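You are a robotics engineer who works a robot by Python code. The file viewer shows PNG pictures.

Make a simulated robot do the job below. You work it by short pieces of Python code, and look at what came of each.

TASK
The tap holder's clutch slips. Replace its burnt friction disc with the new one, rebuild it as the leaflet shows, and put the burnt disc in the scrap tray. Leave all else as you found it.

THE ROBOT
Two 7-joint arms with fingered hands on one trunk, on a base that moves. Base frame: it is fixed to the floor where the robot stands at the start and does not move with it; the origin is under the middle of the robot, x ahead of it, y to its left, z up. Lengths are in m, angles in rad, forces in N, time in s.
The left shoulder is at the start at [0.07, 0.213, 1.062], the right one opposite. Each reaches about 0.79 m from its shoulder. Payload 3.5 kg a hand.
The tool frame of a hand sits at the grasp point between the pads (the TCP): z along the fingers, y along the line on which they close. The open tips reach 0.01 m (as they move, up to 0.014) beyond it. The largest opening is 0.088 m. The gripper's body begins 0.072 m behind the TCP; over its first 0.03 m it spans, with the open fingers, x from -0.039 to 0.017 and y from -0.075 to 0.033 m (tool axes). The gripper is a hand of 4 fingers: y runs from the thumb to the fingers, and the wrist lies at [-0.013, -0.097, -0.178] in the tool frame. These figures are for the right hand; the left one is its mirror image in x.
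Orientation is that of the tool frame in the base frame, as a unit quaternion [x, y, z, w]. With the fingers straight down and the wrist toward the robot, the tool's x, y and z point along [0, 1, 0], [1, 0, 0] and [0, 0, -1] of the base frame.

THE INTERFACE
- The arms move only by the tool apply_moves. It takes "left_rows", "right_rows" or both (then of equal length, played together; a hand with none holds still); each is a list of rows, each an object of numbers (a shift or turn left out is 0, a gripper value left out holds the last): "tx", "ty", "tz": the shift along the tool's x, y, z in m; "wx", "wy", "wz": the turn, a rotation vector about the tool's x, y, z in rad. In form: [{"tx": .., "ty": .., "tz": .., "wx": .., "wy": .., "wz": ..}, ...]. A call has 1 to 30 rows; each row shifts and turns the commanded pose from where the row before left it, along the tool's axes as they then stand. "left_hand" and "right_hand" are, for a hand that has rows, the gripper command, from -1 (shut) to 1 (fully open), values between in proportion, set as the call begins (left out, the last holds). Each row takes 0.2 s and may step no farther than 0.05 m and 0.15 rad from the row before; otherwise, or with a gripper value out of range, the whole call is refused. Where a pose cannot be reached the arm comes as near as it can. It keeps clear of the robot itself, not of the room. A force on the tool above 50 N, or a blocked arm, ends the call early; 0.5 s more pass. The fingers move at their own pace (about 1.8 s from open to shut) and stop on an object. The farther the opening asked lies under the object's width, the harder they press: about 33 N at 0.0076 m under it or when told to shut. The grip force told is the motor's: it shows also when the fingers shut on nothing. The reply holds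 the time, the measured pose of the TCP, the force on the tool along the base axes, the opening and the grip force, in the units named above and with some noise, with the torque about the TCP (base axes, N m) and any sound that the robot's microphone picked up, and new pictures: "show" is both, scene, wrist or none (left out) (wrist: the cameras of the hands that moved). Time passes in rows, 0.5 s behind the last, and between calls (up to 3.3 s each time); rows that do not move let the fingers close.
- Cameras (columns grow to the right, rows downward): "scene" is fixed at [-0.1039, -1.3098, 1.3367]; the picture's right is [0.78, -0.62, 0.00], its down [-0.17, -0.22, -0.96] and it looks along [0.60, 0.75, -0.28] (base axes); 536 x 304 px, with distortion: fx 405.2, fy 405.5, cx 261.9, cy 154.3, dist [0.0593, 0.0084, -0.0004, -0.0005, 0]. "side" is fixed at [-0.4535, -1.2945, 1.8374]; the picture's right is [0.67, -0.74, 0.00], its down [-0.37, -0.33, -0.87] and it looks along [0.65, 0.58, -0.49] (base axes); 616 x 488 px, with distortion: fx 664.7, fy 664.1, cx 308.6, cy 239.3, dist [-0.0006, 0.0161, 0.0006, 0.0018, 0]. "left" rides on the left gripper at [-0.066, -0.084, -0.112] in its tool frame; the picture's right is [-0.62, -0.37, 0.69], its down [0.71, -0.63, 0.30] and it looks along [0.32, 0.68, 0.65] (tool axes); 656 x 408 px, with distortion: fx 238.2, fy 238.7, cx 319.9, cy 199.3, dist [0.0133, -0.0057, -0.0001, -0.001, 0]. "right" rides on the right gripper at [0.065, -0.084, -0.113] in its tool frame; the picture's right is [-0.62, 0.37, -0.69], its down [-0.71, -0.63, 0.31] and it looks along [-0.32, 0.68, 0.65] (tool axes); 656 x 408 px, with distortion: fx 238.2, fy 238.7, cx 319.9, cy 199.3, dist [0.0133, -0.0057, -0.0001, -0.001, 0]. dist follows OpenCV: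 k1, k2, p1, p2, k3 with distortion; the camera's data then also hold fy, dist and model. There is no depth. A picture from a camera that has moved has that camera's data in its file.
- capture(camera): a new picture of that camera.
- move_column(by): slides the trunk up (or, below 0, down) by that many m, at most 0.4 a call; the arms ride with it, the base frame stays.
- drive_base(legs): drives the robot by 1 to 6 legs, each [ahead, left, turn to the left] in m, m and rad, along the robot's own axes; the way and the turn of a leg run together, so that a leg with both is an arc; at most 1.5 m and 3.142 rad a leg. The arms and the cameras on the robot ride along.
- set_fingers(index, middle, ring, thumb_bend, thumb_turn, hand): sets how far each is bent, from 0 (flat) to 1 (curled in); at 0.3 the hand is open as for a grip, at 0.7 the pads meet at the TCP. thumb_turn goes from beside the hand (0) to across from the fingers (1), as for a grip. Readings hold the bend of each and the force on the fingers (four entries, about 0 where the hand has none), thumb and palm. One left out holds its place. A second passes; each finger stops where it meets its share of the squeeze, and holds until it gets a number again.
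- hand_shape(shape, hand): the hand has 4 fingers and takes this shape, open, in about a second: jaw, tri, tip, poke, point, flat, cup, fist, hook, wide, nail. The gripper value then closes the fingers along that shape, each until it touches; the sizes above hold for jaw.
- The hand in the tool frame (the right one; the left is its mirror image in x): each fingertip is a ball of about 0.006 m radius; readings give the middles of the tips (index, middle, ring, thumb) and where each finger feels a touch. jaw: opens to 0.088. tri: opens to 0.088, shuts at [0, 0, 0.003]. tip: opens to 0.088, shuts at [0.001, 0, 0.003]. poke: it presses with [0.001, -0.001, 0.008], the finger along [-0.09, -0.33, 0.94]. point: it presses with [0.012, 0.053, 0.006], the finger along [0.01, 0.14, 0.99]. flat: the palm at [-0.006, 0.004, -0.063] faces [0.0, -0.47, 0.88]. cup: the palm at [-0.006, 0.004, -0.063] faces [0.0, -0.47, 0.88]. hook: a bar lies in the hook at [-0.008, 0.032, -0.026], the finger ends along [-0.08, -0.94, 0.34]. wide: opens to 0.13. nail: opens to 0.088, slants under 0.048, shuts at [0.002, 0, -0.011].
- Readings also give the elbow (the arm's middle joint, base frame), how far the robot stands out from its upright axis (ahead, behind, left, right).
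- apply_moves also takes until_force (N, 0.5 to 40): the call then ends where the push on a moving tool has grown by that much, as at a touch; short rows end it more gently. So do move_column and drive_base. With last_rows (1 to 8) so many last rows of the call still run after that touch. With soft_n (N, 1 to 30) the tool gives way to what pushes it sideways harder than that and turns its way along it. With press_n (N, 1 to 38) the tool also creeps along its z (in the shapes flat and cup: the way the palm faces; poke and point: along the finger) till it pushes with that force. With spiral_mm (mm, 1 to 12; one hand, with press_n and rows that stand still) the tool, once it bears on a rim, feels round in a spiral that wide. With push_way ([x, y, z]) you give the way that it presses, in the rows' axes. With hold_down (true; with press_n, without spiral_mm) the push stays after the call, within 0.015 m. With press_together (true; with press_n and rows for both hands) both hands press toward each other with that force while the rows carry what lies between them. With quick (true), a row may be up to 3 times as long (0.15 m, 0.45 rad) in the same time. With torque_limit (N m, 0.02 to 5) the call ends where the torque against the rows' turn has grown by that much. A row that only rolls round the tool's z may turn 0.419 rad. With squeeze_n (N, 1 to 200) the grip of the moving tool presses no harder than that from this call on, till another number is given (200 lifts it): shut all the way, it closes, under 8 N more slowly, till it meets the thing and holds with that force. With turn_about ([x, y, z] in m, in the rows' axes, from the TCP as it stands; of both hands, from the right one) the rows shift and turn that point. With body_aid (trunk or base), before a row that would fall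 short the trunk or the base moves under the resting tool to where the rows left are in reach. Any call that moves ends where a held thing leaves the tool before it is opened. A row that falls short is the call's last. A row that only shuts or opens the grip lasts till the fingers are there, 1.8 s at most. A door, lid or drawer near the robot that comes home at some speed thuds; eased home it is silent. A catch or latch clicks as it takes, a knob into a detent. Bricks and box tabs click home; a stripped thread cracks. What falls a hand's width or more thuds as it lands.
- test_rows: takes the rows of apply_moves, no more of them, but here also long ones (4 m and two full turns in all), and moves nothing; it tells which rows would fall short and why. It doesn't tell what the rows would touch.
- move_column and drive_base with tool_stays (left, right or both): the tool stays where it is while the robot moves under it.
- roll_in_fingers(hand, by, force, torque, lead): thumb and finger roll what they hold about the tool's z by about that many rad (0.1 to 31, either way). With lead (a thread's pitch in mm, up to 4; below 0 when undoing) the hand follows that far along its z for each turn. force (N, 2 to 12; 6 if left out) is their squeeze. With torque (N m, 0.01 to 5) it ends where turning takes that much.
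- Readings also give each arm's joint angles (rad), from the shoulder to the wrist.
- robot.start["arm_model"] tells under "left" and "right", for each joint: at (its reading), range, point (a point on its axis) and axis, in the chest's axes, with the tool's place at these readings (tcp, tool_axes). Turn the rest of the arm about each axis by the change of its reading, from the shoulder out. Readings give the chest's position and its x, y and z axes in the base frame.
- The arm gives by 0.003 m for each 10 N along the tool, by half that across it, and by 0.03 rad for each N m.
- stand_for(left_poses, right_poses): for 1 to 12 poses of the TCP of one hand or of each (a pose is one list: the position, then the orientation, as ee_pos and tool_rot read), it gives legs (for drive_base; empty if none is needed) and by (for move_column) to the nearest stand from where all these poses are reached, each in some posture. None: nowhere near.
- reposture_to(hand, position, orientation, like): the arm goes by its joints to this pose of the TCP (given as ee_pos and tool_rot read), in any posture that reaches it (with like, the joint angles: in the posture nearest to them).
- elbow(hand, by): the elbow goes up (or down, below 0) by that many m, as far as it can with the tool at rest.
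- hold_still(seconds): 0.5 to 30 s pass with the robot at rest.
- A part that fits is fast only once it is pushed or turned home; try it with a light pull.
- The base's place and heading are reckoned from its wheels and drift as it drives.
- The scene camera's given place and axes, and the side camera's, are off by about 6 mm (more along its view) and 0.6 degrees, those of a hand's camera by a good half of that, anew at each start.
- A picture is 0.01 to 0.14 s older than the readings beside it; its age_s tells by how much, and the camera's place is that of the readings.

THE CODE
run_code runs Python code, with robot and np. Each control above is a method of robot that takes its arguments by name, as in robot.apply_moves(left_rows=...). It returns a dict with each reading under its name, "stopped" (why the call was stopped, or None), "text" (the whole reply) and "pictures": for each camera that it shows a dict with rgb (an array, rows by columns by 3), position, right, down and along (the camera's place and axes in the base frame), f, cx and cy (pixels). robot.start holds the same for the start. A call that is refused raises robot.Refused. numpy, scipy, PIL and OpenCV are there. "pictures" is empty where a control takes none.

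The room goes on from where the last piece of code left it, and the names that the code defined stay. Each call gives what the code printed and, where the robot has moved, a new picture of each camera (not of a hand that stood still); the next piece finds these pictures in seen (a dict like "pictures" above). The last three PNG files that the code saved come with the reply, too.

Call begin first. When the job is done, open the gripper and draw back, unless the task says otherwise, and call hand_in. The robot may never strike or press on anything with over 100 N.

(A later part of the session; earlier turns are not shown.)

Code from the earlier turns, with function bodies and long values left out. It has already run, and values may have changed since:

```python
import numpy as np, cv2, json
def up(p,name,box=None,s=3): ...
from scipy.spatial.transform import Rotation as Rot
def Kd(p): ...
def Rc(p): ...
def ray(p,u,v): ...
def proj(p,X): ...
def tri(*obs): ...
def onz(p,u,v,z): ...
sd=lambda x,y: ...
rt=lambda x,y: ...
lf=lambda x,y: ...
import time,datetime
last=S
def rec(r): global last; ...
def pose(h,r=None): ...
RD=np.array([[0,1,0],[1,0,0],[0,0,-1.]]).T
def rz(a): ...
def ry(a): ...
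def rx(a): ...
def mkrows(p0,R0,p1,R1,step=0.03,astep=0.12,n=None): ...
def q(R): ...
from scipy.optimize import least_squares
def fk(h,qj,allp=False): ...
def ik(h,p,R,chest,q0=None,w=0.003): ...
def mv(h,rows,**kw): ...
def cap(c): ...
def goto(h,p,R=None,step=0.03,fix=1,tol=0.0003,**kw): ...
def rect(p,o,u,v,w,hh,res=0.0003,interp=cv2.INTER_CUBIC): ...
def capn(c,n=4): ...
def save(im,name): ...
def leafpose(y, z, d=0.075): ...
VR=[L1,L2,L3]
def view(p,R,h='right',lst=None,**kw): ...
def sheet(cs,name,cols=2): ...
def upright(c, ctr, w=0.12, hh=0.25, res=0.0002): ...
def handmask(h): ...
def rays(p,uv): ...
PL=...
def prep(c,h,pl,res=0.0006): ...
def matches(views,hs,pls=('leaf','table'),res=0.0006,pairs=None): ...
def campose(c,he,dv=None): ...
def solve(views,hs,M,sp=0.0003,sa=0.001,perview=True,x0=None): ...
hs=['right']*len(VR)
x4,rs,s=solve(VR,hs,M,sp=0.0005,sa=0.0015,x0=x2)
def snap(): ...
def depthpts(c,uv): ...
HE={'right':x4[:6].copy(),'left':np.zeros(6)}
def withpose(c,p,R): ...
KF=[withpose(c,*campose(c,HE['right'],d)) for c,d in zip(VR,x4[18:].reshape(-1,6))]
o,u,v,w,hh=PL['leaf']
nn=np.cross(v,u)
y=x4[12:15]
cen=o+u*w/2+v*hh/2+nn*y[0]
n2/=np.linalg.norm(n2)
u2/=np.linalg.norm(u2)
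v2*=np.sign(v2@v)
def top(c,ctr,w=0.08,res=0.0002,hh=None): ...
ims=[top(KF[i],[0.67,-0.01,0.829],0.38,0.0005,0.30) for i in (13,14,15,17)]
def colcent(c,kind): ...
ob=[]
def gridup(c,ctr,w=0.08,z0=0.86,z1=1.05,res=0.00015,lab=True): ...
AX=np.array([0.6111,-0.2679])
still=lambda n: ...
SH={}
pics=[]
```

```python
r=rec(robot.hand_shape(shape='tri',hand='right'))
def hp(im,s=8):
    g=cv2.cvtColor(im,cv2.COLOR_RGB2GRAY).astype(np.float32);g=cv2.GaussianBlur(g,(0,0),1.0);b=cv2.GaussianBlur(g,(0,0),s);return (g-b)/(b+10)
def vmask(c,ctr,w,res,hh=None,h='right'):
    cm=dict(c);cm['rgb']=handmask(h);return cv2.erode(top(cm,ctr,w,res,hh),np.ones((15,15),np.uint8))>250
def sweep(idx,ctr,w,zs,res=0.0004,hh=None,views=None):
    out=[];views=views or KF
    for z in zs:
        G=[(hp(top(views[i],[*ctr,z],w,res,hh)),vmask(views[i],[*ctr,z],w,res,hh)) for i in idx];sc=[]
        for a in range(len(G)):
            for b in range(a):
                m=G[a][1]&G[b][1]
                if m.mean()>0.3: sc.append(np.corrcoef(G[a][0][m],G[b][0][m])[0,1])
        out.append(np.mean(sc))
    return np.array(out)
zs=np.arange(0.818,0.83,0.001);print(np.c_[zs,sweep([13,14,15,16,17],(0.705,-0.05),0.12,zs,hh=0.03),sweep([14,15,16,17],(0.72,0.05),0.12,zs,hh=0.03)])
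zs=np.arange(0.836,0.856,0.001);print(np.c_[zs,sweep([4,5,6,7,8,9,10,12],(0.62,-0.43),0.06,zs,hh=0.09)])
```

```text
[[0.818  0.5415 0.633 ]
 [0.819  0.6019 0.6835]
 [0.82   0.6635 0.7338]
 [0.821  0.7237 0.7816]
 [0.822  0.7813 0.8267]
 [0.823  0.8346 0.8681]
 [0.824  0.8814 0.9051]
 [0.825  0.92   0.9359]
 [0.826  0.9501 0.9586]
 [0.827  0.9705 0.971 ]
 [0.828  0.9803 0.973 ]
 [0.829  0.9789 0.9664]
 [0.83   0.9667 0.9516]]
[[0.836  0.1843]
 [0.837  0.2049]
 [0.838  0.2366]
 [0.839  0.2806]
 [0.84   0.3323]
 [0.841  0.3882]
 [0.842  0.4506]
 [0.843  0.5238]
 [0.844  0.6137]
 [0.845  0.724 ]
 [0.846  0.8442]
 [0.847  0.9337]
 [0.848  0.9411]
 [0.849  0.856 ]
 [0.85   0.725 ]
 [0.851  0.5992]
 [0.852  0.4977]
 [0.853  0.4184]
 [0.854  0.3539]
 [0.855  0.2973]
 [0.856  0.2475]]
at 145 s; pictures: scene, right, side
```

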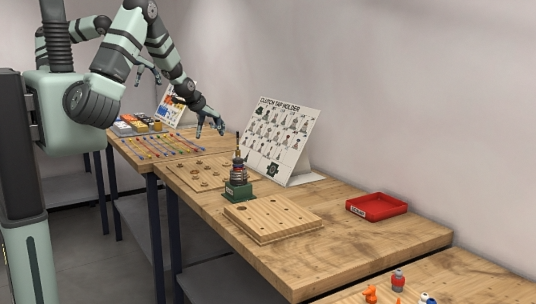

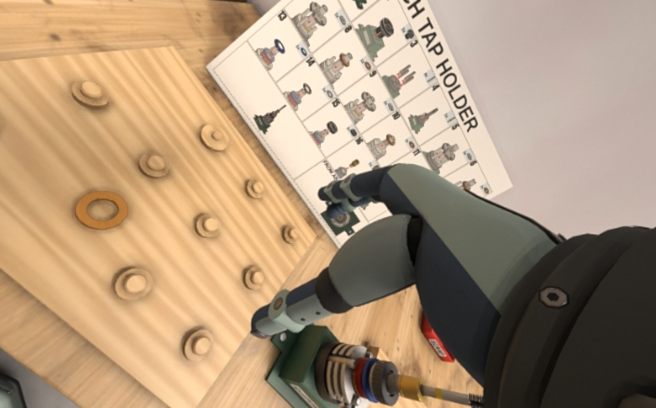

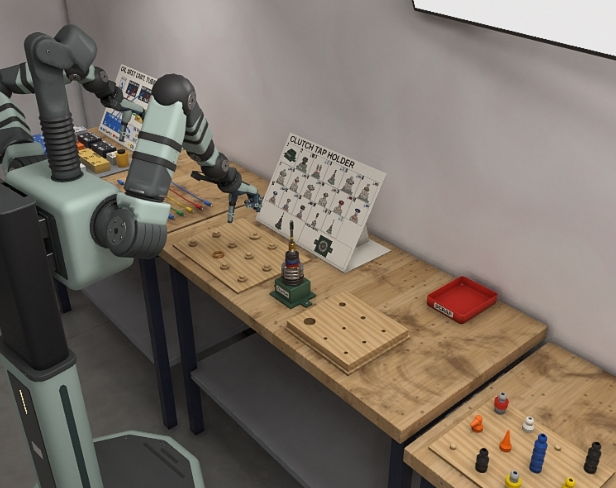

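```python
def gridtop(c,ctr,w,res,hh=None,step=0.02):
    hh=hh or w;im=top(c,ctr,w,res,hh).copy() if isinstance(c,dict) else c.copy()
    for x in np.arange(np.ceil((ctr[0]-hh/2)/step)*step,ctr[0]+hh/2,step):
        r_=int(round((ctr[0]+hh/2-x)/res));cv2.line(im,(0,r_),(12,r_),(0,255,255),1);cv2.putText(im,'%d'%round(x*1000),(14,r_+4),0,0.4,(0,255,255),1)
    for y in np.arange(np.ceil((ctr[1]-w/2)/step)*step,ctr[1]+w/2,step):
        c_=int(round((ctr[1]+w/2-y)/res));cv2.line(im,(c_,0),(c_,12),(0,255,255),1);cv2.putText(im,'%d'%round(y*1000),(c_-14,24),0,0.4,(0,255,255),1)
    return im
def medtop(idx,ctr,w,res,hh):
    A=[]
    for i in idx:
        a=top(KF[i],ctr,w,res,hh).astype(np.float32);m=vmask(KF[i],ctr,w,res,hh)
        a*=170/np.median(a[m][:,1]);a[~m]=np.nan;A.append(a)
    import warnings
    with warnings.catch_warnings():
        warnings.simplefilter('ignore');return np.nan_to_num(np.nanmedian(A,0)).clip(0,255).astype(np.uint8)
ctr=[0.57,-0.48,0.8475];save(gridtop(medtop([3,4,5,6,7,8,9,12],ctr,0.28,0.0003,0.26),ctr,0.28,0.0003,0.26),'a.png')
ctr=[0.66,-0.01,0.835];save(gridtop(medtop([13,14,15,16,17],ctr,0.40,0.0004,0.32),ctr,0.40,0.0004,0.32),'b.png')
save(np.hstack([upright(KF[i],[0.645,-0.135,0.835],0.06,0.04,0.0001) for i in (10,11)]),'c.png')
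```

```text
at 145 s; pictures: a.png, b.png, c.png
```

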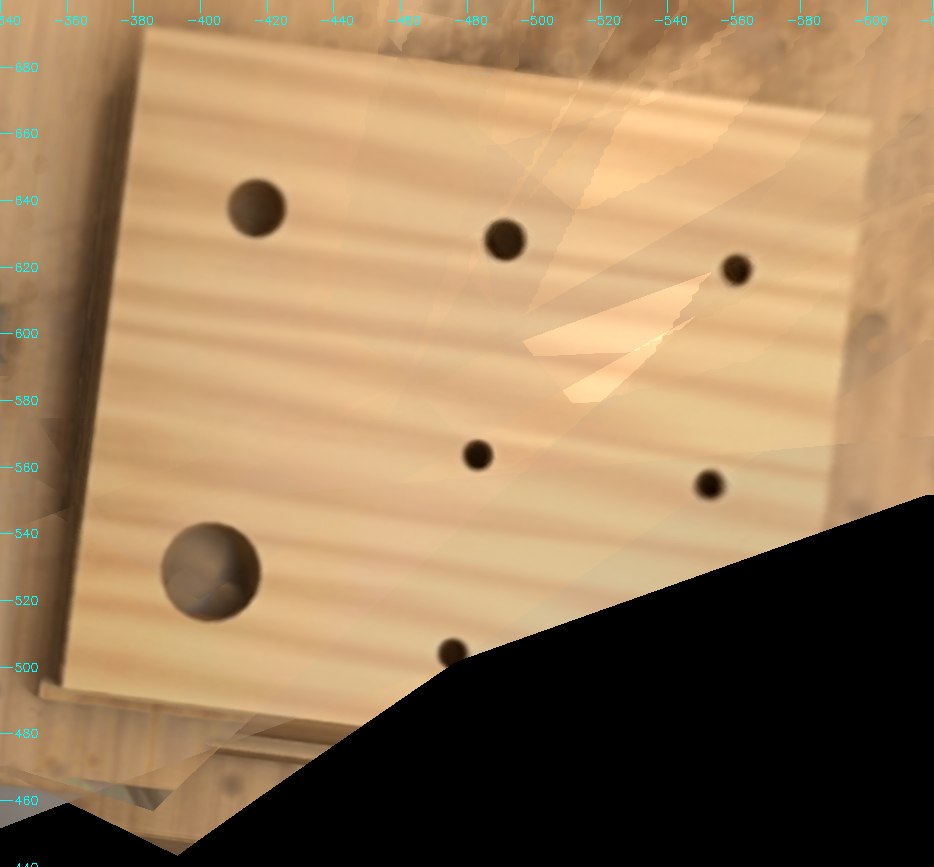

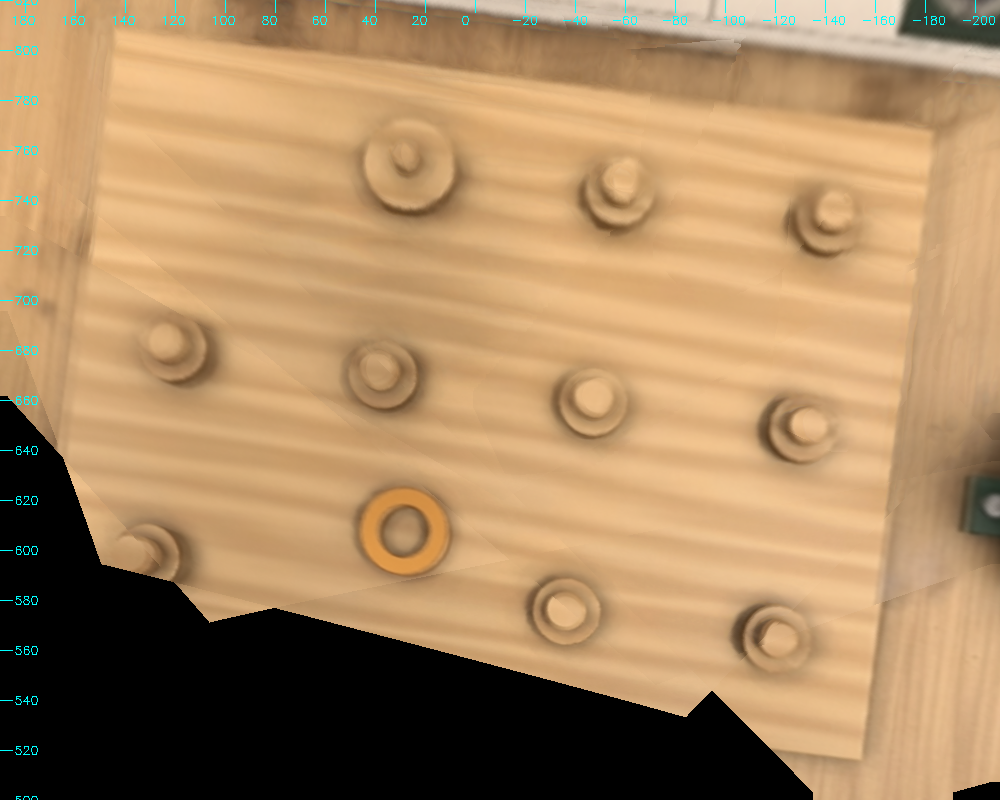

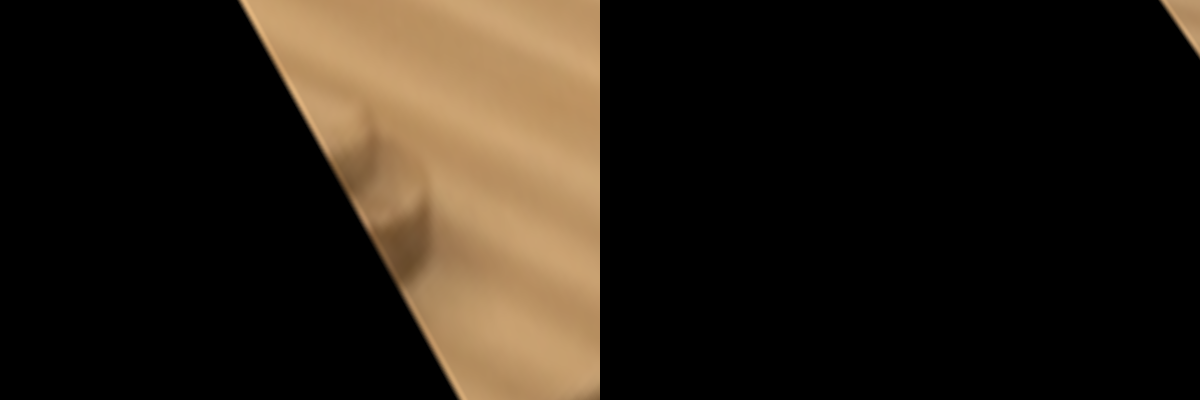

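```python
import warnings
EXv=np.array([0.992,-0.127]);EYv=np.array([0.127,0.992])
PEG={}
for i in range(3):
    for j in range(4):
        if (i,j) not in((0,2),(2,3)): PEG[i,j]=np.array([0.5648,-0.1205])+0.0845*i*EXv+0.0848*j*EYv
PBc=np.array([[0.516,-0.157],[0.769,-0.187],[0.809,0.143],[0.557,0.174]])
HBc=np.array([[0.494,-0.3585],[0.6925,-0.383],[0.664,-0.6015],[0.466,-0.577]])
def grow(P,d):
    c=P.mean(0);return P+d*(np.sign((P-c)@EXv)[:,None]*EXv+np.sign((P-c)@EYv)[:,None]*EYv)
def prism(P,z0,z1): return np.vstack([np.c_[P,np.full(len(P),z0)],np.c_[P,np.full(len(P),z1)]])
def circ(c,r,n=16): a=np.arange(n)*2*np.pi/n;return np.array(c)[:2]+r*np.c_[np.cos(a),np.sin(a)]
def rectP(c,a,b): return np.array([c+s*a*EXv+t*b*EYv for s,t in((-1,-1),(1,-1),(1,1),(-1,1))])
o,u,v,w,hh=PL['leaf']
LEAF=np.array([o+a*u+b*v for a in(-0.01,0.425) for b in(-0.01,0.31)])
OCC={'holder':[prism(rectP(AX,0.038,0.04),0.82,0.872),prism(rectP(AX,0.048,0.048),0.82,0.83),prism(rectP(AX,0.016,0.074),0.82,0.83),prism(circ(AX,0.032),0.87,0.922),prism(circ(AX,0.021),0.92,0.985),prism(circ(AX,0.008),0.98,1.05)],
 'hb':[prism(grow(HBc,0.009),0.82,0.849)],'pb':[prism(grow(PBc,0.003),0.82,0.83)],'leaf':[np.vstack([LEAF,LEAF[[1,3]]+[0.18,-0.02,0]])],
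 'pegs':[prism(circ(p,0.021),0.828,0.846) for p in PEG.values()]+[prism(circ([0.607,0.028],0.021),0.828,0.834)]}
EXTRA=[]
def occmask(c,h,names):
    m=handmask(h)
    if h=='right': cv2.fillPoly(m,[np.array([(255,300),(262,215),(330,170),(360,240),(330,290)])],0)
    R=Rc(c)
    for X in [X for n in names for X in OCC[n]]+EXTRA:
        Xc=(X-c['position'])@R.T
        if Xc[:,2].max()<0.02: continue
        if Xc[:,2].min()<0.02:
            f=Xc[Xc[:,2]>=0.02];b=Xc[Xc[:,2]<0.02];Xc=np.vstack([f]+[a+(e-a)*(a[2]-0.02)/(a[2]-e[2]) for a in f for e in b])
        uv=(Xc[:,:2]/Xc[:,2:]*c['f']+[c['cx'],c['cy']]).clip(-2e4,2e4)
        cv2.fillConvexPoly(m,cv2.convexHull(uv.astype(np.int32)),0)
    return cv2.erode(m,np.ones((3,3),np.uint8))
U_=np.array([0,-1.,0]);V_=np.array([-1.,0,0]);RES=0.0005
MP={'leaf':dict(pl=PL['leaf'],occ=['holder'],poly=None),
 'table':dict(pl=(np.array([0.98,0.22,0.8197]),U_,V_,0.9,0.52),occ=['holder','hb','pb','leaf'],poly=np.array([[0.55,0.22],[0.44,-0.66],[0.80,-0.56],[0.95,-0.56],[1.0,0.16]])),
 'pb':dict(pl=(np.array([0.82,0.18,0.828]),U_,V_,0.38,0.31),occ=['holder','pegs'],poly=grow(PBc,-0.003)),
 'hb':dict(pl=(np.array([0.70,-0.35,0.8475]),U_,V_,0.26,0.24),occ=['holder'],poly=grow(HBc,-0.002))}
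def planeimg(c,h,k):
    d=MP[k];o,u,v,w,hh=d['pl']
    g=cv2.cvtColor(c['rgb'],cv2.COLOR_RGB2GRAY);cm=dict(c);cm['rgb']=np.dstack([g,occmask(c,h,d['occ'])])
    with warnings.catch_warnings():
        warnings.simplefilter('ignore');im=rect(cm,o,u,v,w,hh,RES,cv2.INTER_LINEAR)
    m=(im[...,1]>250)
    if d['poly'] is not None:
        pm=np.zeros(m.shape,np.uint8);P=np.c_[d['poly'],np.full(len(d['poly']),o[2])]-o
        cv2.fillPoly(pm,[np.c_[P@u,P@v].__truediv__(RES).astype(np.int32)],1);m&=pm>0
    mf=m.astype(np.float32);g=np.log(im[...,0].astype(np.float32)+15)*mf
    G=lambda s:cv2.GaussianBlur(g,(0,0),s)/(cv2.GaussianBlur(mf,(0,0),s)+1e-6)
    return (G(1.2)-G(8))*mf,m
def pixw(c,k):
    o,u,v,w,hh=MP[k]['pl'];a,b=np.meshgrid(np.arange(0,w,RES),np.arange(0,hh,RES));X=o+a[...,None]*u+b[...,None]*v-c['position']
    dist=np.linalg.norm(X,axis=2);return (abs(X@np.cross(u,v))/dist/dist**2)**2
def buildmap(views,hs):
    for k,d in MP.items():
        I=[planeimg(c,h,k) for c,h in zip(views,hs)];W=[cv2.GaussianBlur(m.astype(np.float32),(0,0),3)**4*m*pixw(c,k) for (g,m),c in zip(I,views)]
        mo=sum(g*w for (g,m),w in zip(I,W))/(sum(W)+1e-9);d['mo']=mo.astype(np.float32);d['mm']=sum(W)>2
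def patchobs(c,h,W=8,T=18,st=22,thr=0.8):
    ob=[]
    for k,d in MP.items():
        o,u,v,w,hh=d['pl'];g,m=planeimg(c,h,k)
        ok=cv2.erode((m&d['mm']).astype(np.uint8),np.ones((2*T+5,2*T+5),np.uint8))>0
        for y in range(T+W,g.shape[0]-T-W-1,st):
            for x in range(T+W,g.shape[1]-T-W-1,st):
                if not ok[y,x]: continue
                t=d['mo'][y-T:y+T+1,x-T:x+T+1]
                if t.std()<0.012: continue
                s=cv2.matchTemplate(g[y-T-W:y+T+W+1,x-T-W:x+T+W+1],t,cv2.TM_CCOEFF_NORMED)
                yy,xx=np.mgrid[-W:W+1,-W:W+1];b,a=np.unravel_index(np.argmax(s-0.0006*(xx*xx+yy*yy)),s.shape);mx=s[b,a]
                if mx<thr or min(a,b)==0 or max(a,b)==2*W: continue
                hxy=(s[b+1,a+1]+s[b-1,a-1]-s[b+1,a-1]-s[b-1,a+1])/4
                H=-np.array([[s[b,a+1]-2*mx+s[b,a-1],hxy],[hxy,s[b+1,a]-2*mx+s[b-1,a]]],float)
                ev,V=np.linalg.eigh(H);good=ev>0.012
                if not good.any(): continue
                gr=np.array([(s[b,a+1]-s[b,a-1])/2,(s[b+1,a]-s[b-1,a])/2]);dd=V@(np.where(good,(V.T@gr)/np.maximum(ev,1e-6),0))
                Xm=o+RES*(x*u+y*v);Xo=o+RES*((x+a-W+dd[0])*u+(y+b-W+dd[1])*v)
                for e,vv,gd in zip(ev,V.T,good):
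                    if gd: ob.append(np.r_[Xm,Xo,np.cross(u,v),vv[0]*u+vv[1]*v,min(1,np.sqrt(e/0.05))*min(1,np.sqrt(0.04/max(1-mx,1e-3)))])
    return np.array(ob)
def localise(c,h,its=2,W=8,sp=0.0008,sa=0.002,init=None):
    p0,R0=campose(c,HE[h]);p,R=init or (p0,R0);info=None
    for it in range(its):
        ob=patchobs(withpose(c,p,R),h,W=W if it==0 else 4)
        if len(ob)<8: return withpose(c,p,R),dict(n=len(ob),sd=9,rms=9,d=(p-p0)*1e3)
        Xm,Xo,N,D,wt=ob[:,:3],ob[:,3:6],ob[:,6:9],ob[:,9:12],ob[:,12]
        rc=(Xo-p)@R;sg=0.00012*np.maximum(1,np.linalg.norm(rc,axis=1)/0.2)/wt
        def f(x,raw=False):
            pp=p0+x[:3]*1e-3;RR=Rot.from_rotvec(x[3:]*1e-3).as_matrix()@R0;d=rc@RR.T
            X=pp+d*(((Xm-pp)*N).sum(1)/(d*N).sum(1))[:,None];e=((X-Xm)*D).sum(1)
            if raw: return e
            e=e/sg;return np.r_[np.sign(e)*np.sqrt(2*np.log1p(e*e/2))*0.6,x[:3]*1e-3/sp,x[3:]*1e-3/sa]
        x0=np.r_[p-p0,Rot.from_matrix(R@R0.T).as_rotvec()]*1e3
        s=least_squares(f,x0+1e-3,diff_step=None);p=p0+s.x[:3]*1e-3;R=Rot.from_rotvec(s.x[3:]*1e-3).as_matrix()@R0
    C=np.linalg.inv(s.jac.T@s.jac)
    return withpose(c,p,R),dict(n=len(ob),sd=round(float(np.sqrt(np.trace(C[:3,:3]))),2),rms=round(float(np.median(abs(f(s.x,True)))*1e3),3),d=s.x.round(1))
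t0=time.time();buildmap(KF,hs);print(time.time()-t0)
for i in range(len(VR)):
    c,inf=localise(VR[i],'right',init=(KF[i]['position'],Rc(KF[i]).T),its=1);print(i,inf,((c['position']-KF[i]['position'])*1e3).round(2))
print(time.time()-t0)
save((MP['table']['mo']*500+128).clip(0,255).astype(np.uint8)[::2,::2],'a.png')
```

```text
35.67802309989929
0 {'n': 682, 'sd': 0.16, 'rms': 0.02, 'd': array([ 0.9, -0.2,  0.4, -0. , -0. ,  0.9])} [ 0.09 -0.14  0.11]
1 {'n': 525, 'sd': 0.15, 'rms': 0.017, 'd': array([0.9, 0.6, 0.5, 0.2, 0.1, 0.3])} [0.06 0.06 0.04]
2 {'n': 421, 'sd': 0.2, 'rms': 0.017, 'd': array([-0.2,  0.4, -1. , -0.3,  1.2,  1.1])} [-0.04  0.02 -0.03]
3 {'n': 907, 'sd': 0.32, 'rms': 0.042, 'd': array([ 0.3, -0.3,  0.1, -1.2,  0.2, -1. ])} [ 0.05 -0.03  0.12]
4 {'n': 617, 'sd': 0.28, 'rms': 0.035, 'd': array([ 0.4, -1.4,  0.9,  0.7,  1.5,  0.4])} [ 0.33 -0.32  0.32]
5 {'n': 509, 'sd': 0.23, 'rms': 0.036, 'd': array([ 0.2,  0.3, -0.3, -0.2, -1.1,  0.4])} [ 0.02 -0.02 -0.3 ]
6 {'n': 757, 'sd': 0.15, 'rms': 0.05, 'd': array([ 0.1,  0.8, -0.5, -1.1, -1.3,  0.3])} [-0.1   0.11 -0.03]
7 {'n': 494, 'sd': 0.23, 'rms': 0.05, 'd': array([-0.1,  0.3,  0.1, -0.1,  0.8,  1. ])} [0.09 0.04 0.04]
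8 {'n': 920, 'sd': 0.19, 'rms': 0.087, 'd': array([ 0.1, -0.7,  0.3, -1.5, -1.6, -1.2])} [-0.05 -0.03  0.02]
9 {'n': 859, 'sd': 0.22, 'rms': 0.096, 'd': array([ 0.4,  0.3,  0.4, -0. , -0.9, -0.3])} [0.1  0.02 0.13]
10 {'n': 942, 'sd': 0.24, 'rms': 0.133, 'd': array([ 0.5, -0. , -0.6,  2.3,  0.1,  0.1])} [ 0.22  0.07 -0.4 ]
11 {'n': 641, 'sd': 0.21, 'rms': 0.12, 'd': array([-0.6,  0.8,  0.4, -0.8, -1.4,  1.6])} [ 0.19  0.23 -0.06]
12 {'n': 952, 'sd': 0.32, 'rms': 0.057, 'd': array([-0.5,  0.1, -0.6,  1.1,  0.1,  1.4])} [-0.24 -0.3  -0.18]
13 {'n': 1318, 'sd': 0.3, 'rms': 0.07, 'd': array([-0.9,  0.9,  0.1, -0.2, -0.9, -0.4])} [-0.38  0.28 -0.34]
14 {'n': 1009, 'sd': 0.2, 'rms': 0.043, 'd': array([-0.3, -0.6, -0.8,  1.2, -0.2, -0.8])} [-0.22 -0.16 -0.34]
15 {'n': 806, 'sd': 0.17, 'rms': 0.053, 'd': array([-0.7, -0.4, -0.6, -0.4, -0.5, -0.9])} [-0.24  0.07 -0.34]
16 {'n': 684, 'sd': 0.2, 'rms': 0.042, 'd': array([ 0.3, -0.2, -0.7, -0.1, -1.2, -0.3])} [ 0.04  0.06 -0.5 ]
17 {'n': 975, 'sd': 0.16, 'rms': 0.05, 'd': array([-0.9, -1. ,  0.4, -0.6, -0.6, -0.2])} [-0.19 -0.23 -0.02]
76.23142576217651
at 145 s; pictures: a.png
```

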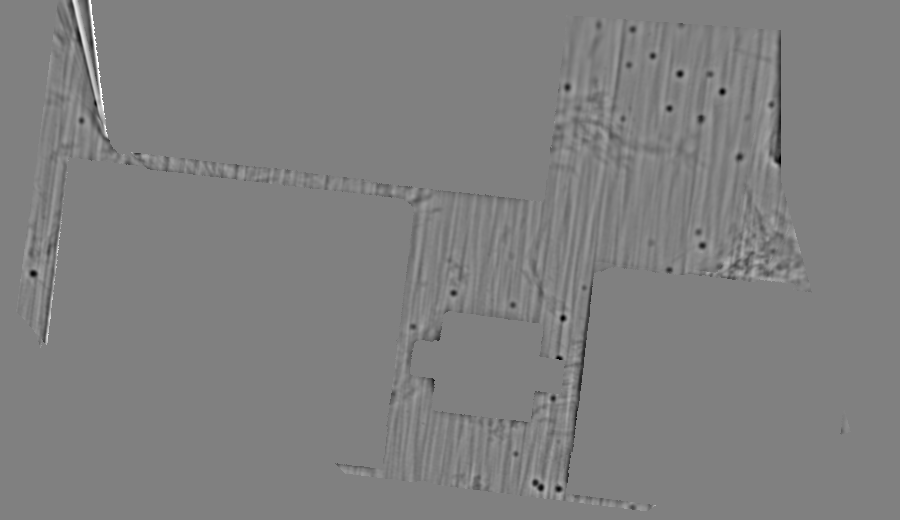

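```python
for k in range(2):
    KF=[localise(VR[i],'right',init=(KF[i]['position'],Rc(KF[i]).T),its=1)[0] for i in range(len(VR))]
    if k==0: buildmap(KF,hs)
def test(h,p,R):
    p0,R0=pose(h);return robot.test_rows(**{h+'_rows':mkrows(p0,R0,np.array(p,float),R,0.05,0.15)[:30]})['text']
r=goto('right',[0.66,-0.13,0.93],RD,fix=0,right_hand=-0.1)
RL1=rz(-40)@ry(-25)@RD;RL2=rz(-65)@ry(-50)@RD
print(test('left',[0.66,0.18,1.03],RL1))
r=goto('left',[0.66,0.18,1.03],RL1,fix=0);print(r['left_joint angles'],r['left_elbow'])
print(test('left',[0.72,0.05,0.98],RL2))
```

```text
every row is in reach
left fingertips at the last pose, as now bent (base frame): [[0.694, 0.145, 1.052], [0.704, 0.154, 1.051], [0.712, 0.166, 1.054], [0.628, 0.206, 1.01]]
[2.248, 1.148, 0.822, 2.077, 0.272, 0.054, -1.347] [0.3232, 0.4741, 1.2307]
every row is in reach
left fingertips at the last pose, as now bent (base frame): [[0.73, 0.016, 1.015], [0.744, 0.021, 1.015], [0.756, 0.029, 1.017], [0.708, 0.077, 0.94]]
at 150 s; pictures: scene, right, left, side
```

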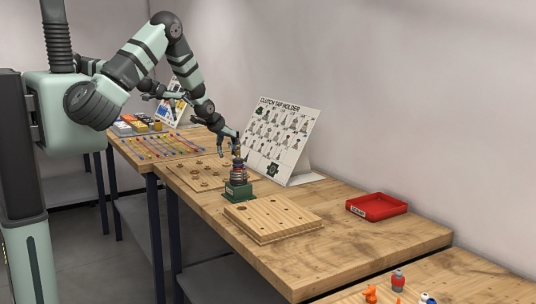

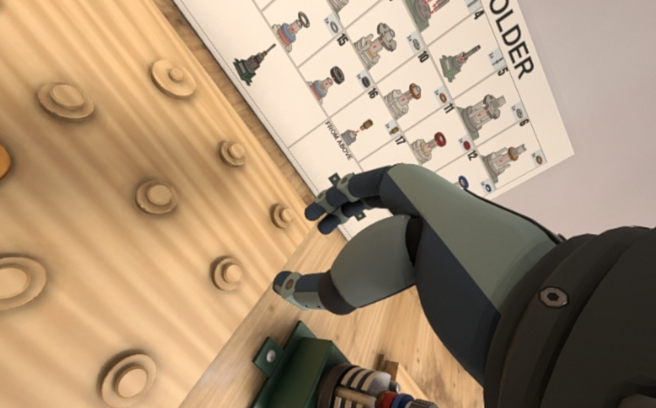

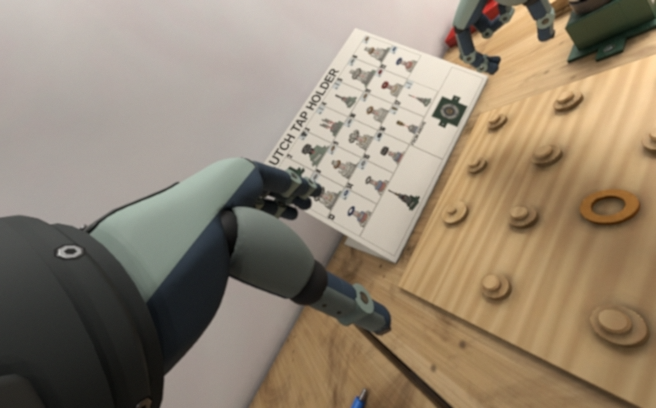

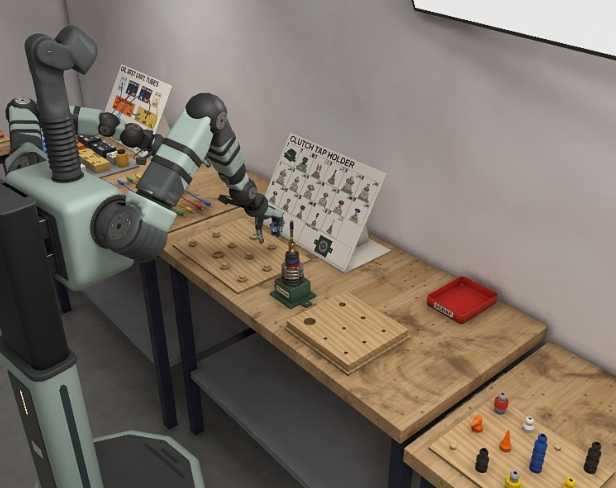

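```python
VL=[]
c=capn('left',3);c['tool']=pose('left');VL.append(c)
c=view([0.72,0.05,0.97],RL2,'left',VL)
c=view([0.75,-0.02,0.945],rz(-75)@ry(-55)@RD,'left',VL)
LL=[]
for c in VL:
    d,inf=localise(c,'left',its=3,W=16,sp=0.004,sa=0.007);LL.append(d);R=Rc(c).T
    print(inf,(R.T@(d['position']-c['position'])*1e3).round(1),(Rot.from_matrix(R.T@Rc(d).T).as_rotvec()*1e3).round(1))
# camera -> tool for the right hand (nominal mount from mean of views)
Ts=[(c['tool'][1].T@(k['position']-c['tool'][0]),c['tool'][1].T@Rc(k).T) for c,k in zip(VR[3:],KF[3:])]
MNT={'right':(np.mean([t[0] for t in Ts],0),Rot.from_matrix([t[1] for t in Ts]).mean().as_matrix())};print(MNT,np.std([t[0] for t in Ts],0))
def toolof(c,h='right'):
    R=Rc(c).T@MNT[h][1].T;return c['position']-R@MNT[h][0],R
def look(h='right',n=2,**kw):
    c,inf=localise(capn(h,n),h,**kw);c['inf']=inf
    if h in MNT: c['tool']=toolof(c,h)
    return c
cr=look();print(cr['inf'],cr['tool'][0],pose('right')[0])
def toolview(cl,tool,res=0.0002,x=0.0,zr=(-0.13,0.03),yr=(-0.09,0.07)):
    p,R=tool;im=rect(cl,p+R@np.array([x,yr[1],zr[0]]),-R[:,1],R[:,2],yr[1]-yr[0],zr[1]-zr[0],res).copy()
    f=lambda y,z:(int(round((yr[1]-y)/res)),int(round((z-zr[0])/res)))
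    for z in np.arange(np.ceil(zr[0]*100)/100,zr[1],0.01):
        for y in np.arange(np.ceil(yr[0]*100)/100,yr[1],0.01): cv2.circle(im,f(y,z),2 if abs(y)<1e-4 else 1,(0,255,255),-1)
        cv2.putText(im,'%d'%round(z*1e3),(2,f(0,z)[1]+4),0,0.4,(0,255,255),1)
    return im
save(np.hstack([toolview(LL[i],cr['tool']) for i in (1,2)]),'a.png');print(LL[1]['position'],LL[2]['position'])
```

```text
1 [0.7229 0.0484 0.9684] [1.562, 0.7, 0.958, 1.457, -0.581, -0.36, -1.534] None
2 [ 0.7499 -0.0237  0.9459] [1.316, 0.365, 1.138, 0.909, -0.695, -0.667, -1.403] None
{'n': 1131, 'sd': 0.5, 'rms': 0.176, 'd': array([0.1, 1. , 1.5, 3.4, 0.9, 7. ])} [-1.7 -0.  -0.7] [-7.3 -2.7  0.7]
{'n': 475, 'sd': 0.35, 'rms': 0.165, 'd': array([0.9, 2.8, 1.5, 4.4, 3.1, 7.3])} [-2.9  0.8 -1.2] [-8.9 -1.   1.5]
{'n': 324, 'sd': 0.28, 'rms': 0.134, 'd': array([ 0.6,  2.1,  1.4,  3.8,  2.6, 10.1])} [-2.3  0.1 -1.1] [-10.3  -3.7   1.8]
{'right': (array([ 0.0665, -0.083 , -0.1143]), array([[-0.6192, -0.7129, -0.3292],
       [ 0.3642, -0.6321,  0.684 ],
       [-0.6957,  0.3037,  0.651 ]]))} [0.0008 0.0004 0.0005]
{'n': 780, 'sd': 0.17, 'rms': 0.039, 'd': array([ 1.2,  0.2,  0.7,  1. , -0.2, -0.8])} [ 0.6599 -0.1328  0.9299] [ 0.6595 -0.1332  0.9302]
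[0.6052 0.1496 0.9779] [0.6516 0.0966 0.9427]
at 154 s; pictures: scene, left, side, a.png
```

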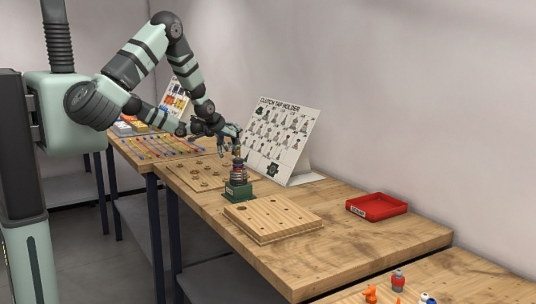

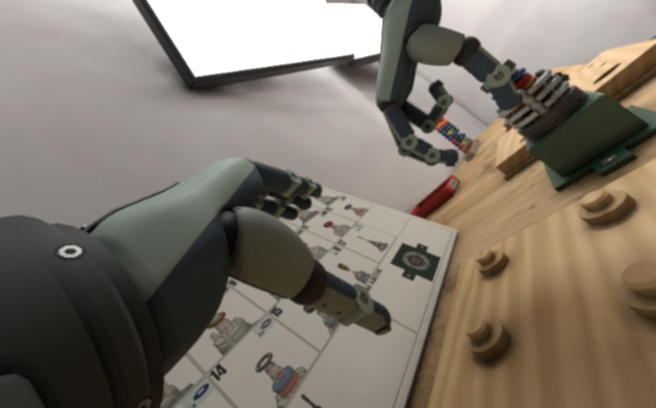

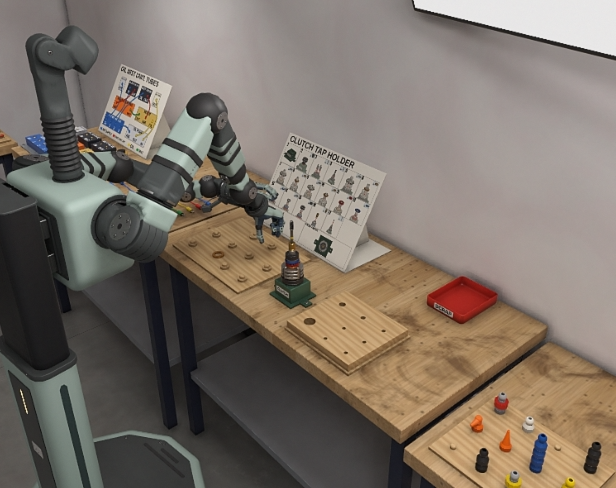

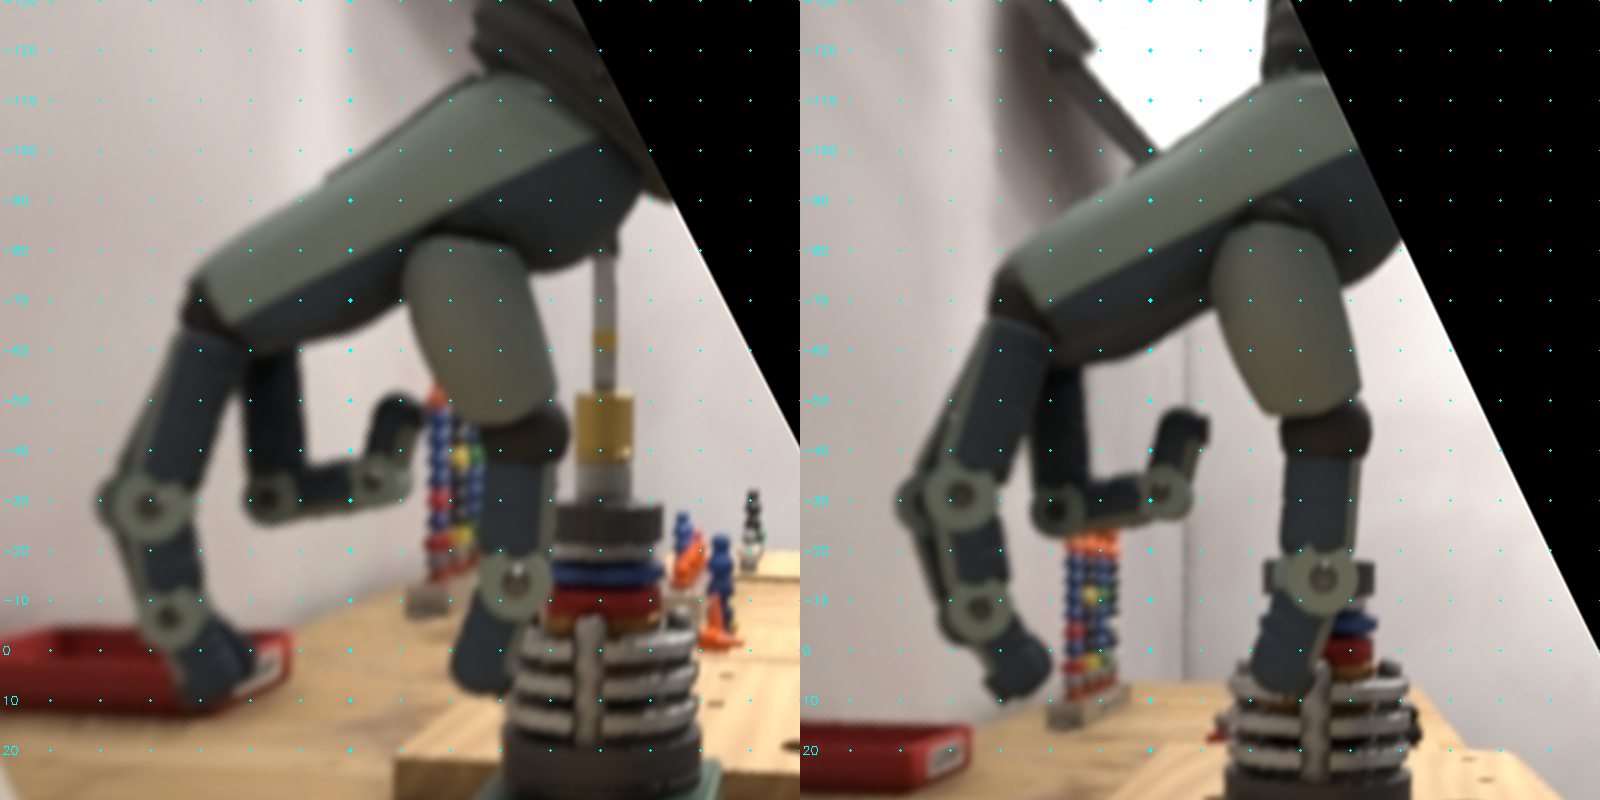

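```python
HE['left']=np.array([-2.4,0.3,-1.1,-9.2,-2.4,1.4])*1e-3
def servo(p,R=RD,tol=0.0003,n=4,axes=(1,1,1),verbose=True,gain=0.9,rot=True):
    p=np.array(p,float)
    for k in range(n+1):
        c=look();p0,R0=c['tool'];e=(p-p0)*axes;w=Rot.from_matrix(R0.T@R).as_rotvec()
        if c['inf']['sd']>0.8 or np.linalg.norm(p0-pose('right')[0])>0.004: print('bad loc',c['inf'],p0,pose('right')[0]);return c
        if (np.abs(e).max()<tol and (not rot or np.linalg.norm(w)<0.008)) or k==n: break
        t=R0.T@e*gain;w=w*(rot and np.linalg.norm(w)>0.004)
        r=mv('right',[dict(tx=t[0],ty=t[1],tz=t[2],wx=w[0],wy=w[1],wz=w[2])]+still(2))
        if r['stopped']: break
    if verbose: print('servo',k,'err mm',((p-p0)*1e3).round(2),'mrad',(w*1e3).round(1),'sd',c['inf']['sd'])
    return c
def st(r=None):
    r=r or last
    print('pos',r['right_ee_pos'],'F',r.get('right_mean force',r['right_ft_force']),'T',r['right_ft_torque'],'gap',r['right_finger_gap'],'grip',r['right_gripper_force'],'ff',r['right_finger forces'],'tips',(np.array(r['right_fingertips'])[[0,1,3]]*1e3).round(1).tolist(),'stop',r['stopped'],[ (k,v) for k,v in r.items() if 'sound' in k or 'touch' in k or 'hear' in k])
gv=lambda gap: gap/0.044-1
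goto('right',[0.65,-0.14,1.09],RD,fix=0,right_hand=gv(0.036))
r=goto('right',[AX[0],AX[1]-0.0,1.09],RD,fix=1);print(r['right_joint angles'])
LOBS=(np.array([0.725,-0.15,0.955]),rz(-68)@ry(-55)@RD)
print(test('left',*LOBS))
r=goto('left',*LOBS,fix=0);print(r['left_joint angles'],r['left_elbow'])
c=servo([AX[0],AX[1],1.075])
r=goto('right',[AX[0]-0.001,AX[1],1.005],RD,fix=0,until_force=3);st()
cr=servo([AX[0]-0.001,AX[1],1.005])
cl=look('left',sp=0.0015,sa=0.003);print(cl['inf'],cl['position'])
def crop(c,box=(200,140,400,340),s=4): return cv2.resize(c['rgb'][box[1]:box[3],box[0]:box[2]],None,fx=s,fy=s,interpolation=cv2.INTER_CUBIC)
save(np.hstack([toolview(cl,cr['tool'],zr=(-0.08,0.08),yr=(-0.06,0.06)),crop(cr)]),'a.png')
```

```text
[2.972, 0.557, 0.232, 2.122, 0.559, -0.164, -0.361]
every row is in reach
left fingertips at the last pose, as now bent (base frame): [[0.729, -0.175, 0.995], [0.742, -0.172, 0.995], [0.755, -0.164, 0.997], [0.712, -0.12, 0.914]]
[1.379, 0.201, 1.094, 1.14, -0.586, -0.195, -1.534] [0.4867, 0.245, 1.0896]
servo 4 err mm [-0.09  0.65  0.25] mrad [ 0.4  3.  -0.5] sd 0.31
pos [0.6091, -0.2674, 1.0039] F [0.07, 0.12, 0.55] T [0.01, -0.03, 0.0] gap 0.036 grip 0.0 ff [0.1, 0.1, 0.0, 0.0, 0.0, 0.0] tips [[7.0, 24.2, 3.0], [-8.3, 22.2, 2.3], [-0.2, -23.9, 1.6]] stop None []
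servo 1 err mm [-0.28  0.23  0.03] mrad [ 1.7 -1.8  4.5] sd 0.25
{'n': 226, 'sd': 0.38, 'rms': 0.054, 'd': array([ 1.3, -0.3, -0. ,  0.8,  0.3,  2.3])} [ 0.6106 -0.0397  0.9519]
at 168 s; pictures: scene, right, left, side, a.png
```

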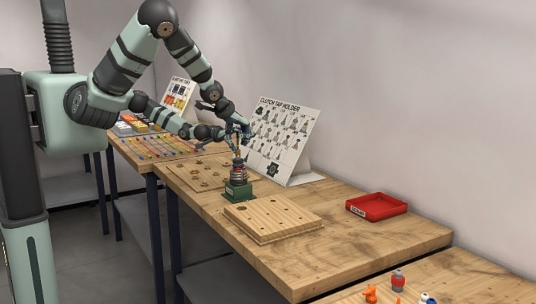

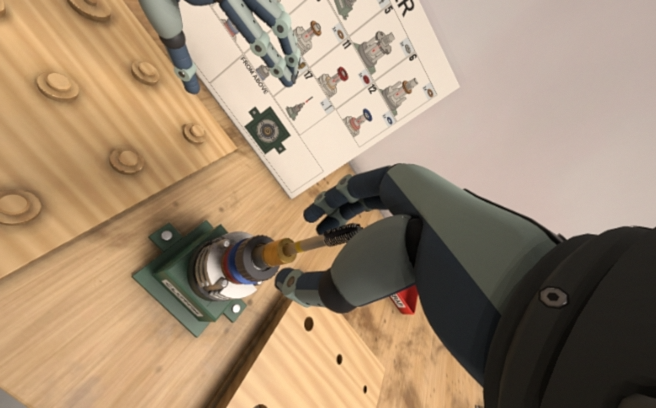

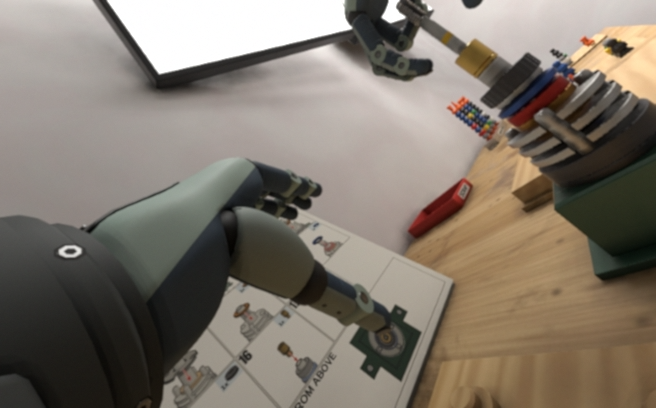

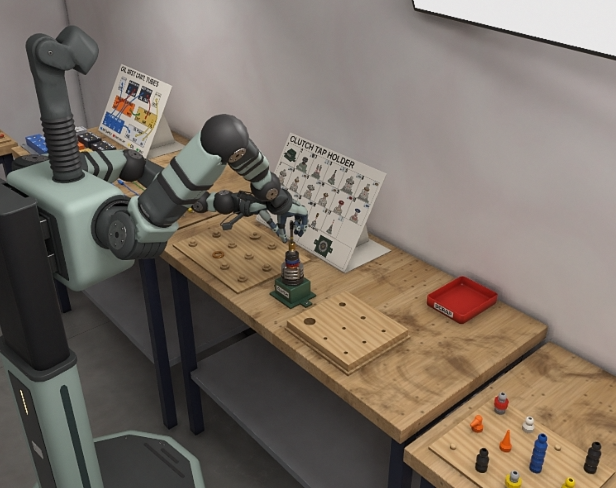

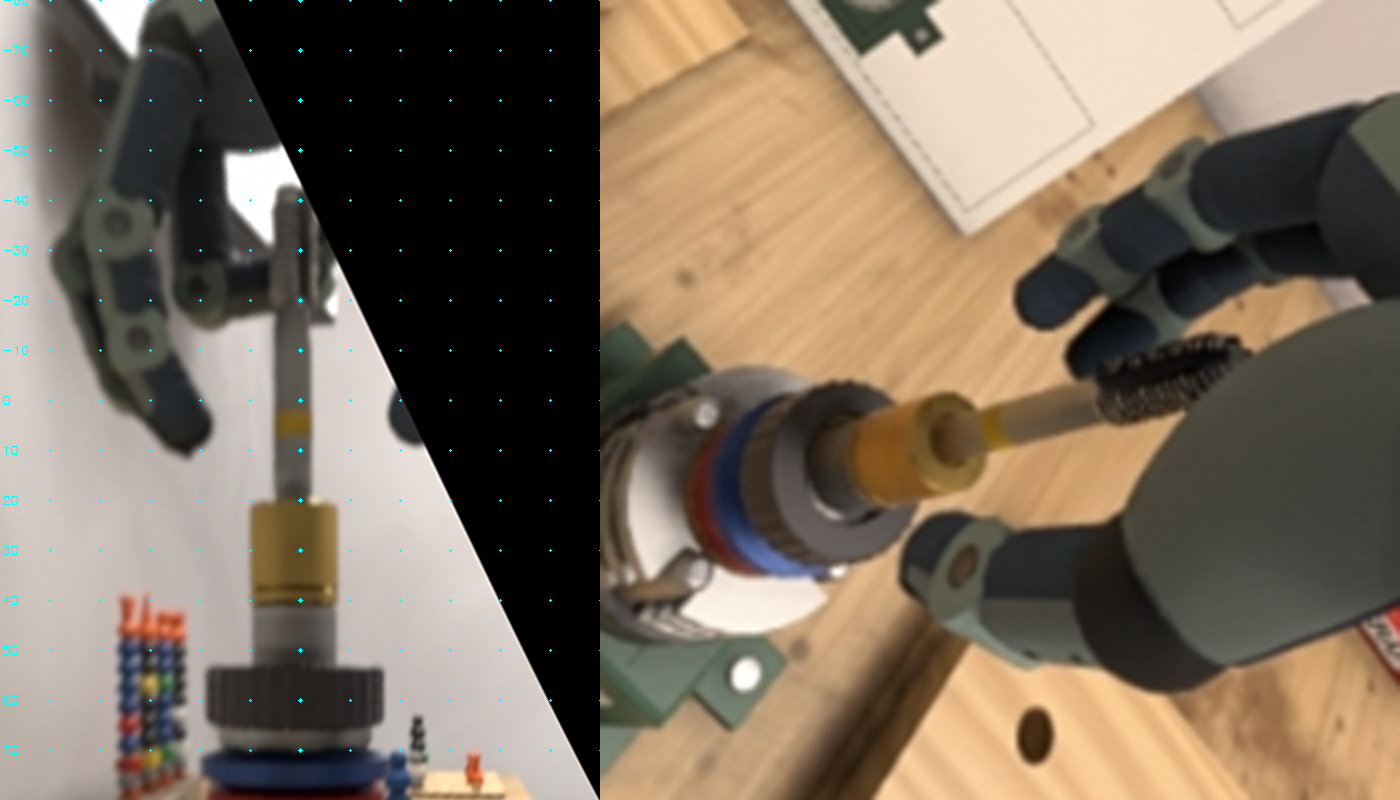

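```python
def leftcam(pos,yaw,pitch):
    R=rz(yaw)@ry(-pitch)@RD;return np.array(pos)-R@np.array([-0.066,-0.084,-0.112]),R
LOBS=leftcam([0.615,-0.02,0.955],-78,62);print(LOBS[0],test('left',*LOBS))
r=goto('left',*LOBS,fix=0);print(r['left_joint angles'],r['left_elbow'])
r=mv('right',still(3),right_hand=gv(0.014),squeeze_n=8);st()
r=mv('right',still(8),right_hand=-1,squeeze_n=8);st()
def both(name='a.png',zr=(-0.08,0.08),yr=(-0.06,0.06),box=(200,140,400,340),loc=True):
    global cl,cr
    cr=look();cl=look('left',sp=0.0015,sa=0.003)
    a=toolview(cl,cr['tool'],zr=zr,yr=yr,res=(zr[1]-zr[0])/800)[:800];b=crop(cr,box,800/(box[3]-box[1]))[:len(a)]
    save(np.hstack([a,b]),name);print('tool',cr['tool'][0],cr['inf']['sd'],cl['inf']['sd'])
both('a.png');TAP0=(cr,cl)
r=mv('right',[dict(tz=-0.001)]*5+still(3),until_force=6);st()
both('b.png')
```

```text
[ 0.7083 -0.1416  0.9766] every row is in reach
left fingertips at the last pose, as now bent (base frame): [[0.708, -0.165, 1.021], [0.722, -0.163, 1.021], [0.735, -0.158, 1.022], [0.703, -0.118, 0.933]]
[1.309, 0.187, 1.159, 0.993, -0.723, -0.485, -1.464] [0.4815, 0.2419, 1.0726]
pos [0.6105, -0.2677, 1.0047] F [0.08, -0.1, 0.16] T [-0.01, -0.02, 0.01] gap 0.0117 grip 0.1 ff [0.0, 0.0, 0.1, 0.1, 0.0, 0.1] tips [[6.6, 12.6, 4.5], [-8.5, 12.9, 3.1], [0.0, -13.5, 3.4]] stop None []
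pos [0.6101, -0.2677, 1.0048] F [-0.88, 0.01, 0.12] T [-0.01, 0.0, 0.01] gap 0.0 grip 5.5 ff [3.4, 3.5, 0.0, 0.0, 4.2, 0.0] tips [[8.3, 4.3, 3.3], [-8.6, 2.6, 2.0], [-0.5, -2.1, 2.2]] stop None [('right_touch', [[0.0041, 0.0054, 0.0018], [-0.0026, 0.006, 0.0013], None, [-0.0004, 0.0012, 0.0022]])]
tool [ 0.6099 -0.268   1.005 ] 0.24 0.28
STOPPED: stopped in row 5 (right hand): the force on the tool changed by as much as was asked; the commanded pose now lies on the row's line, as far along as the tool got
pos [0.6115, -0.2678, 1.0073] F [-1.5, -0.4, -2.7] T [0.02, 0.05, -0.01] gap 0.0 grip 8.0 ff [6.9, 7.2, 0.0, 0.0, 6.0, 0.0] tips [[6.8, 3.6, 2.9], [-6.2, 2.6, 2.2], [-0.7, -1.8, 2.9]] stop stopped in row 5 (right hand): the force on the tool changed by as much as was asked; the commanded pose now lies on the row's line, as far along as the tool got [('right_touch', [[0.0035, 0.006, 0.0016], [-0.0032, 0.0059, 0.0007], None, [0.0005, 0.0029, 0.0019]])]
tool [ 0.6107 -0.2686  1.0067] 0.24 0.29
at 175 s; pictures: scene, right, left, side, a.png, b.png
```

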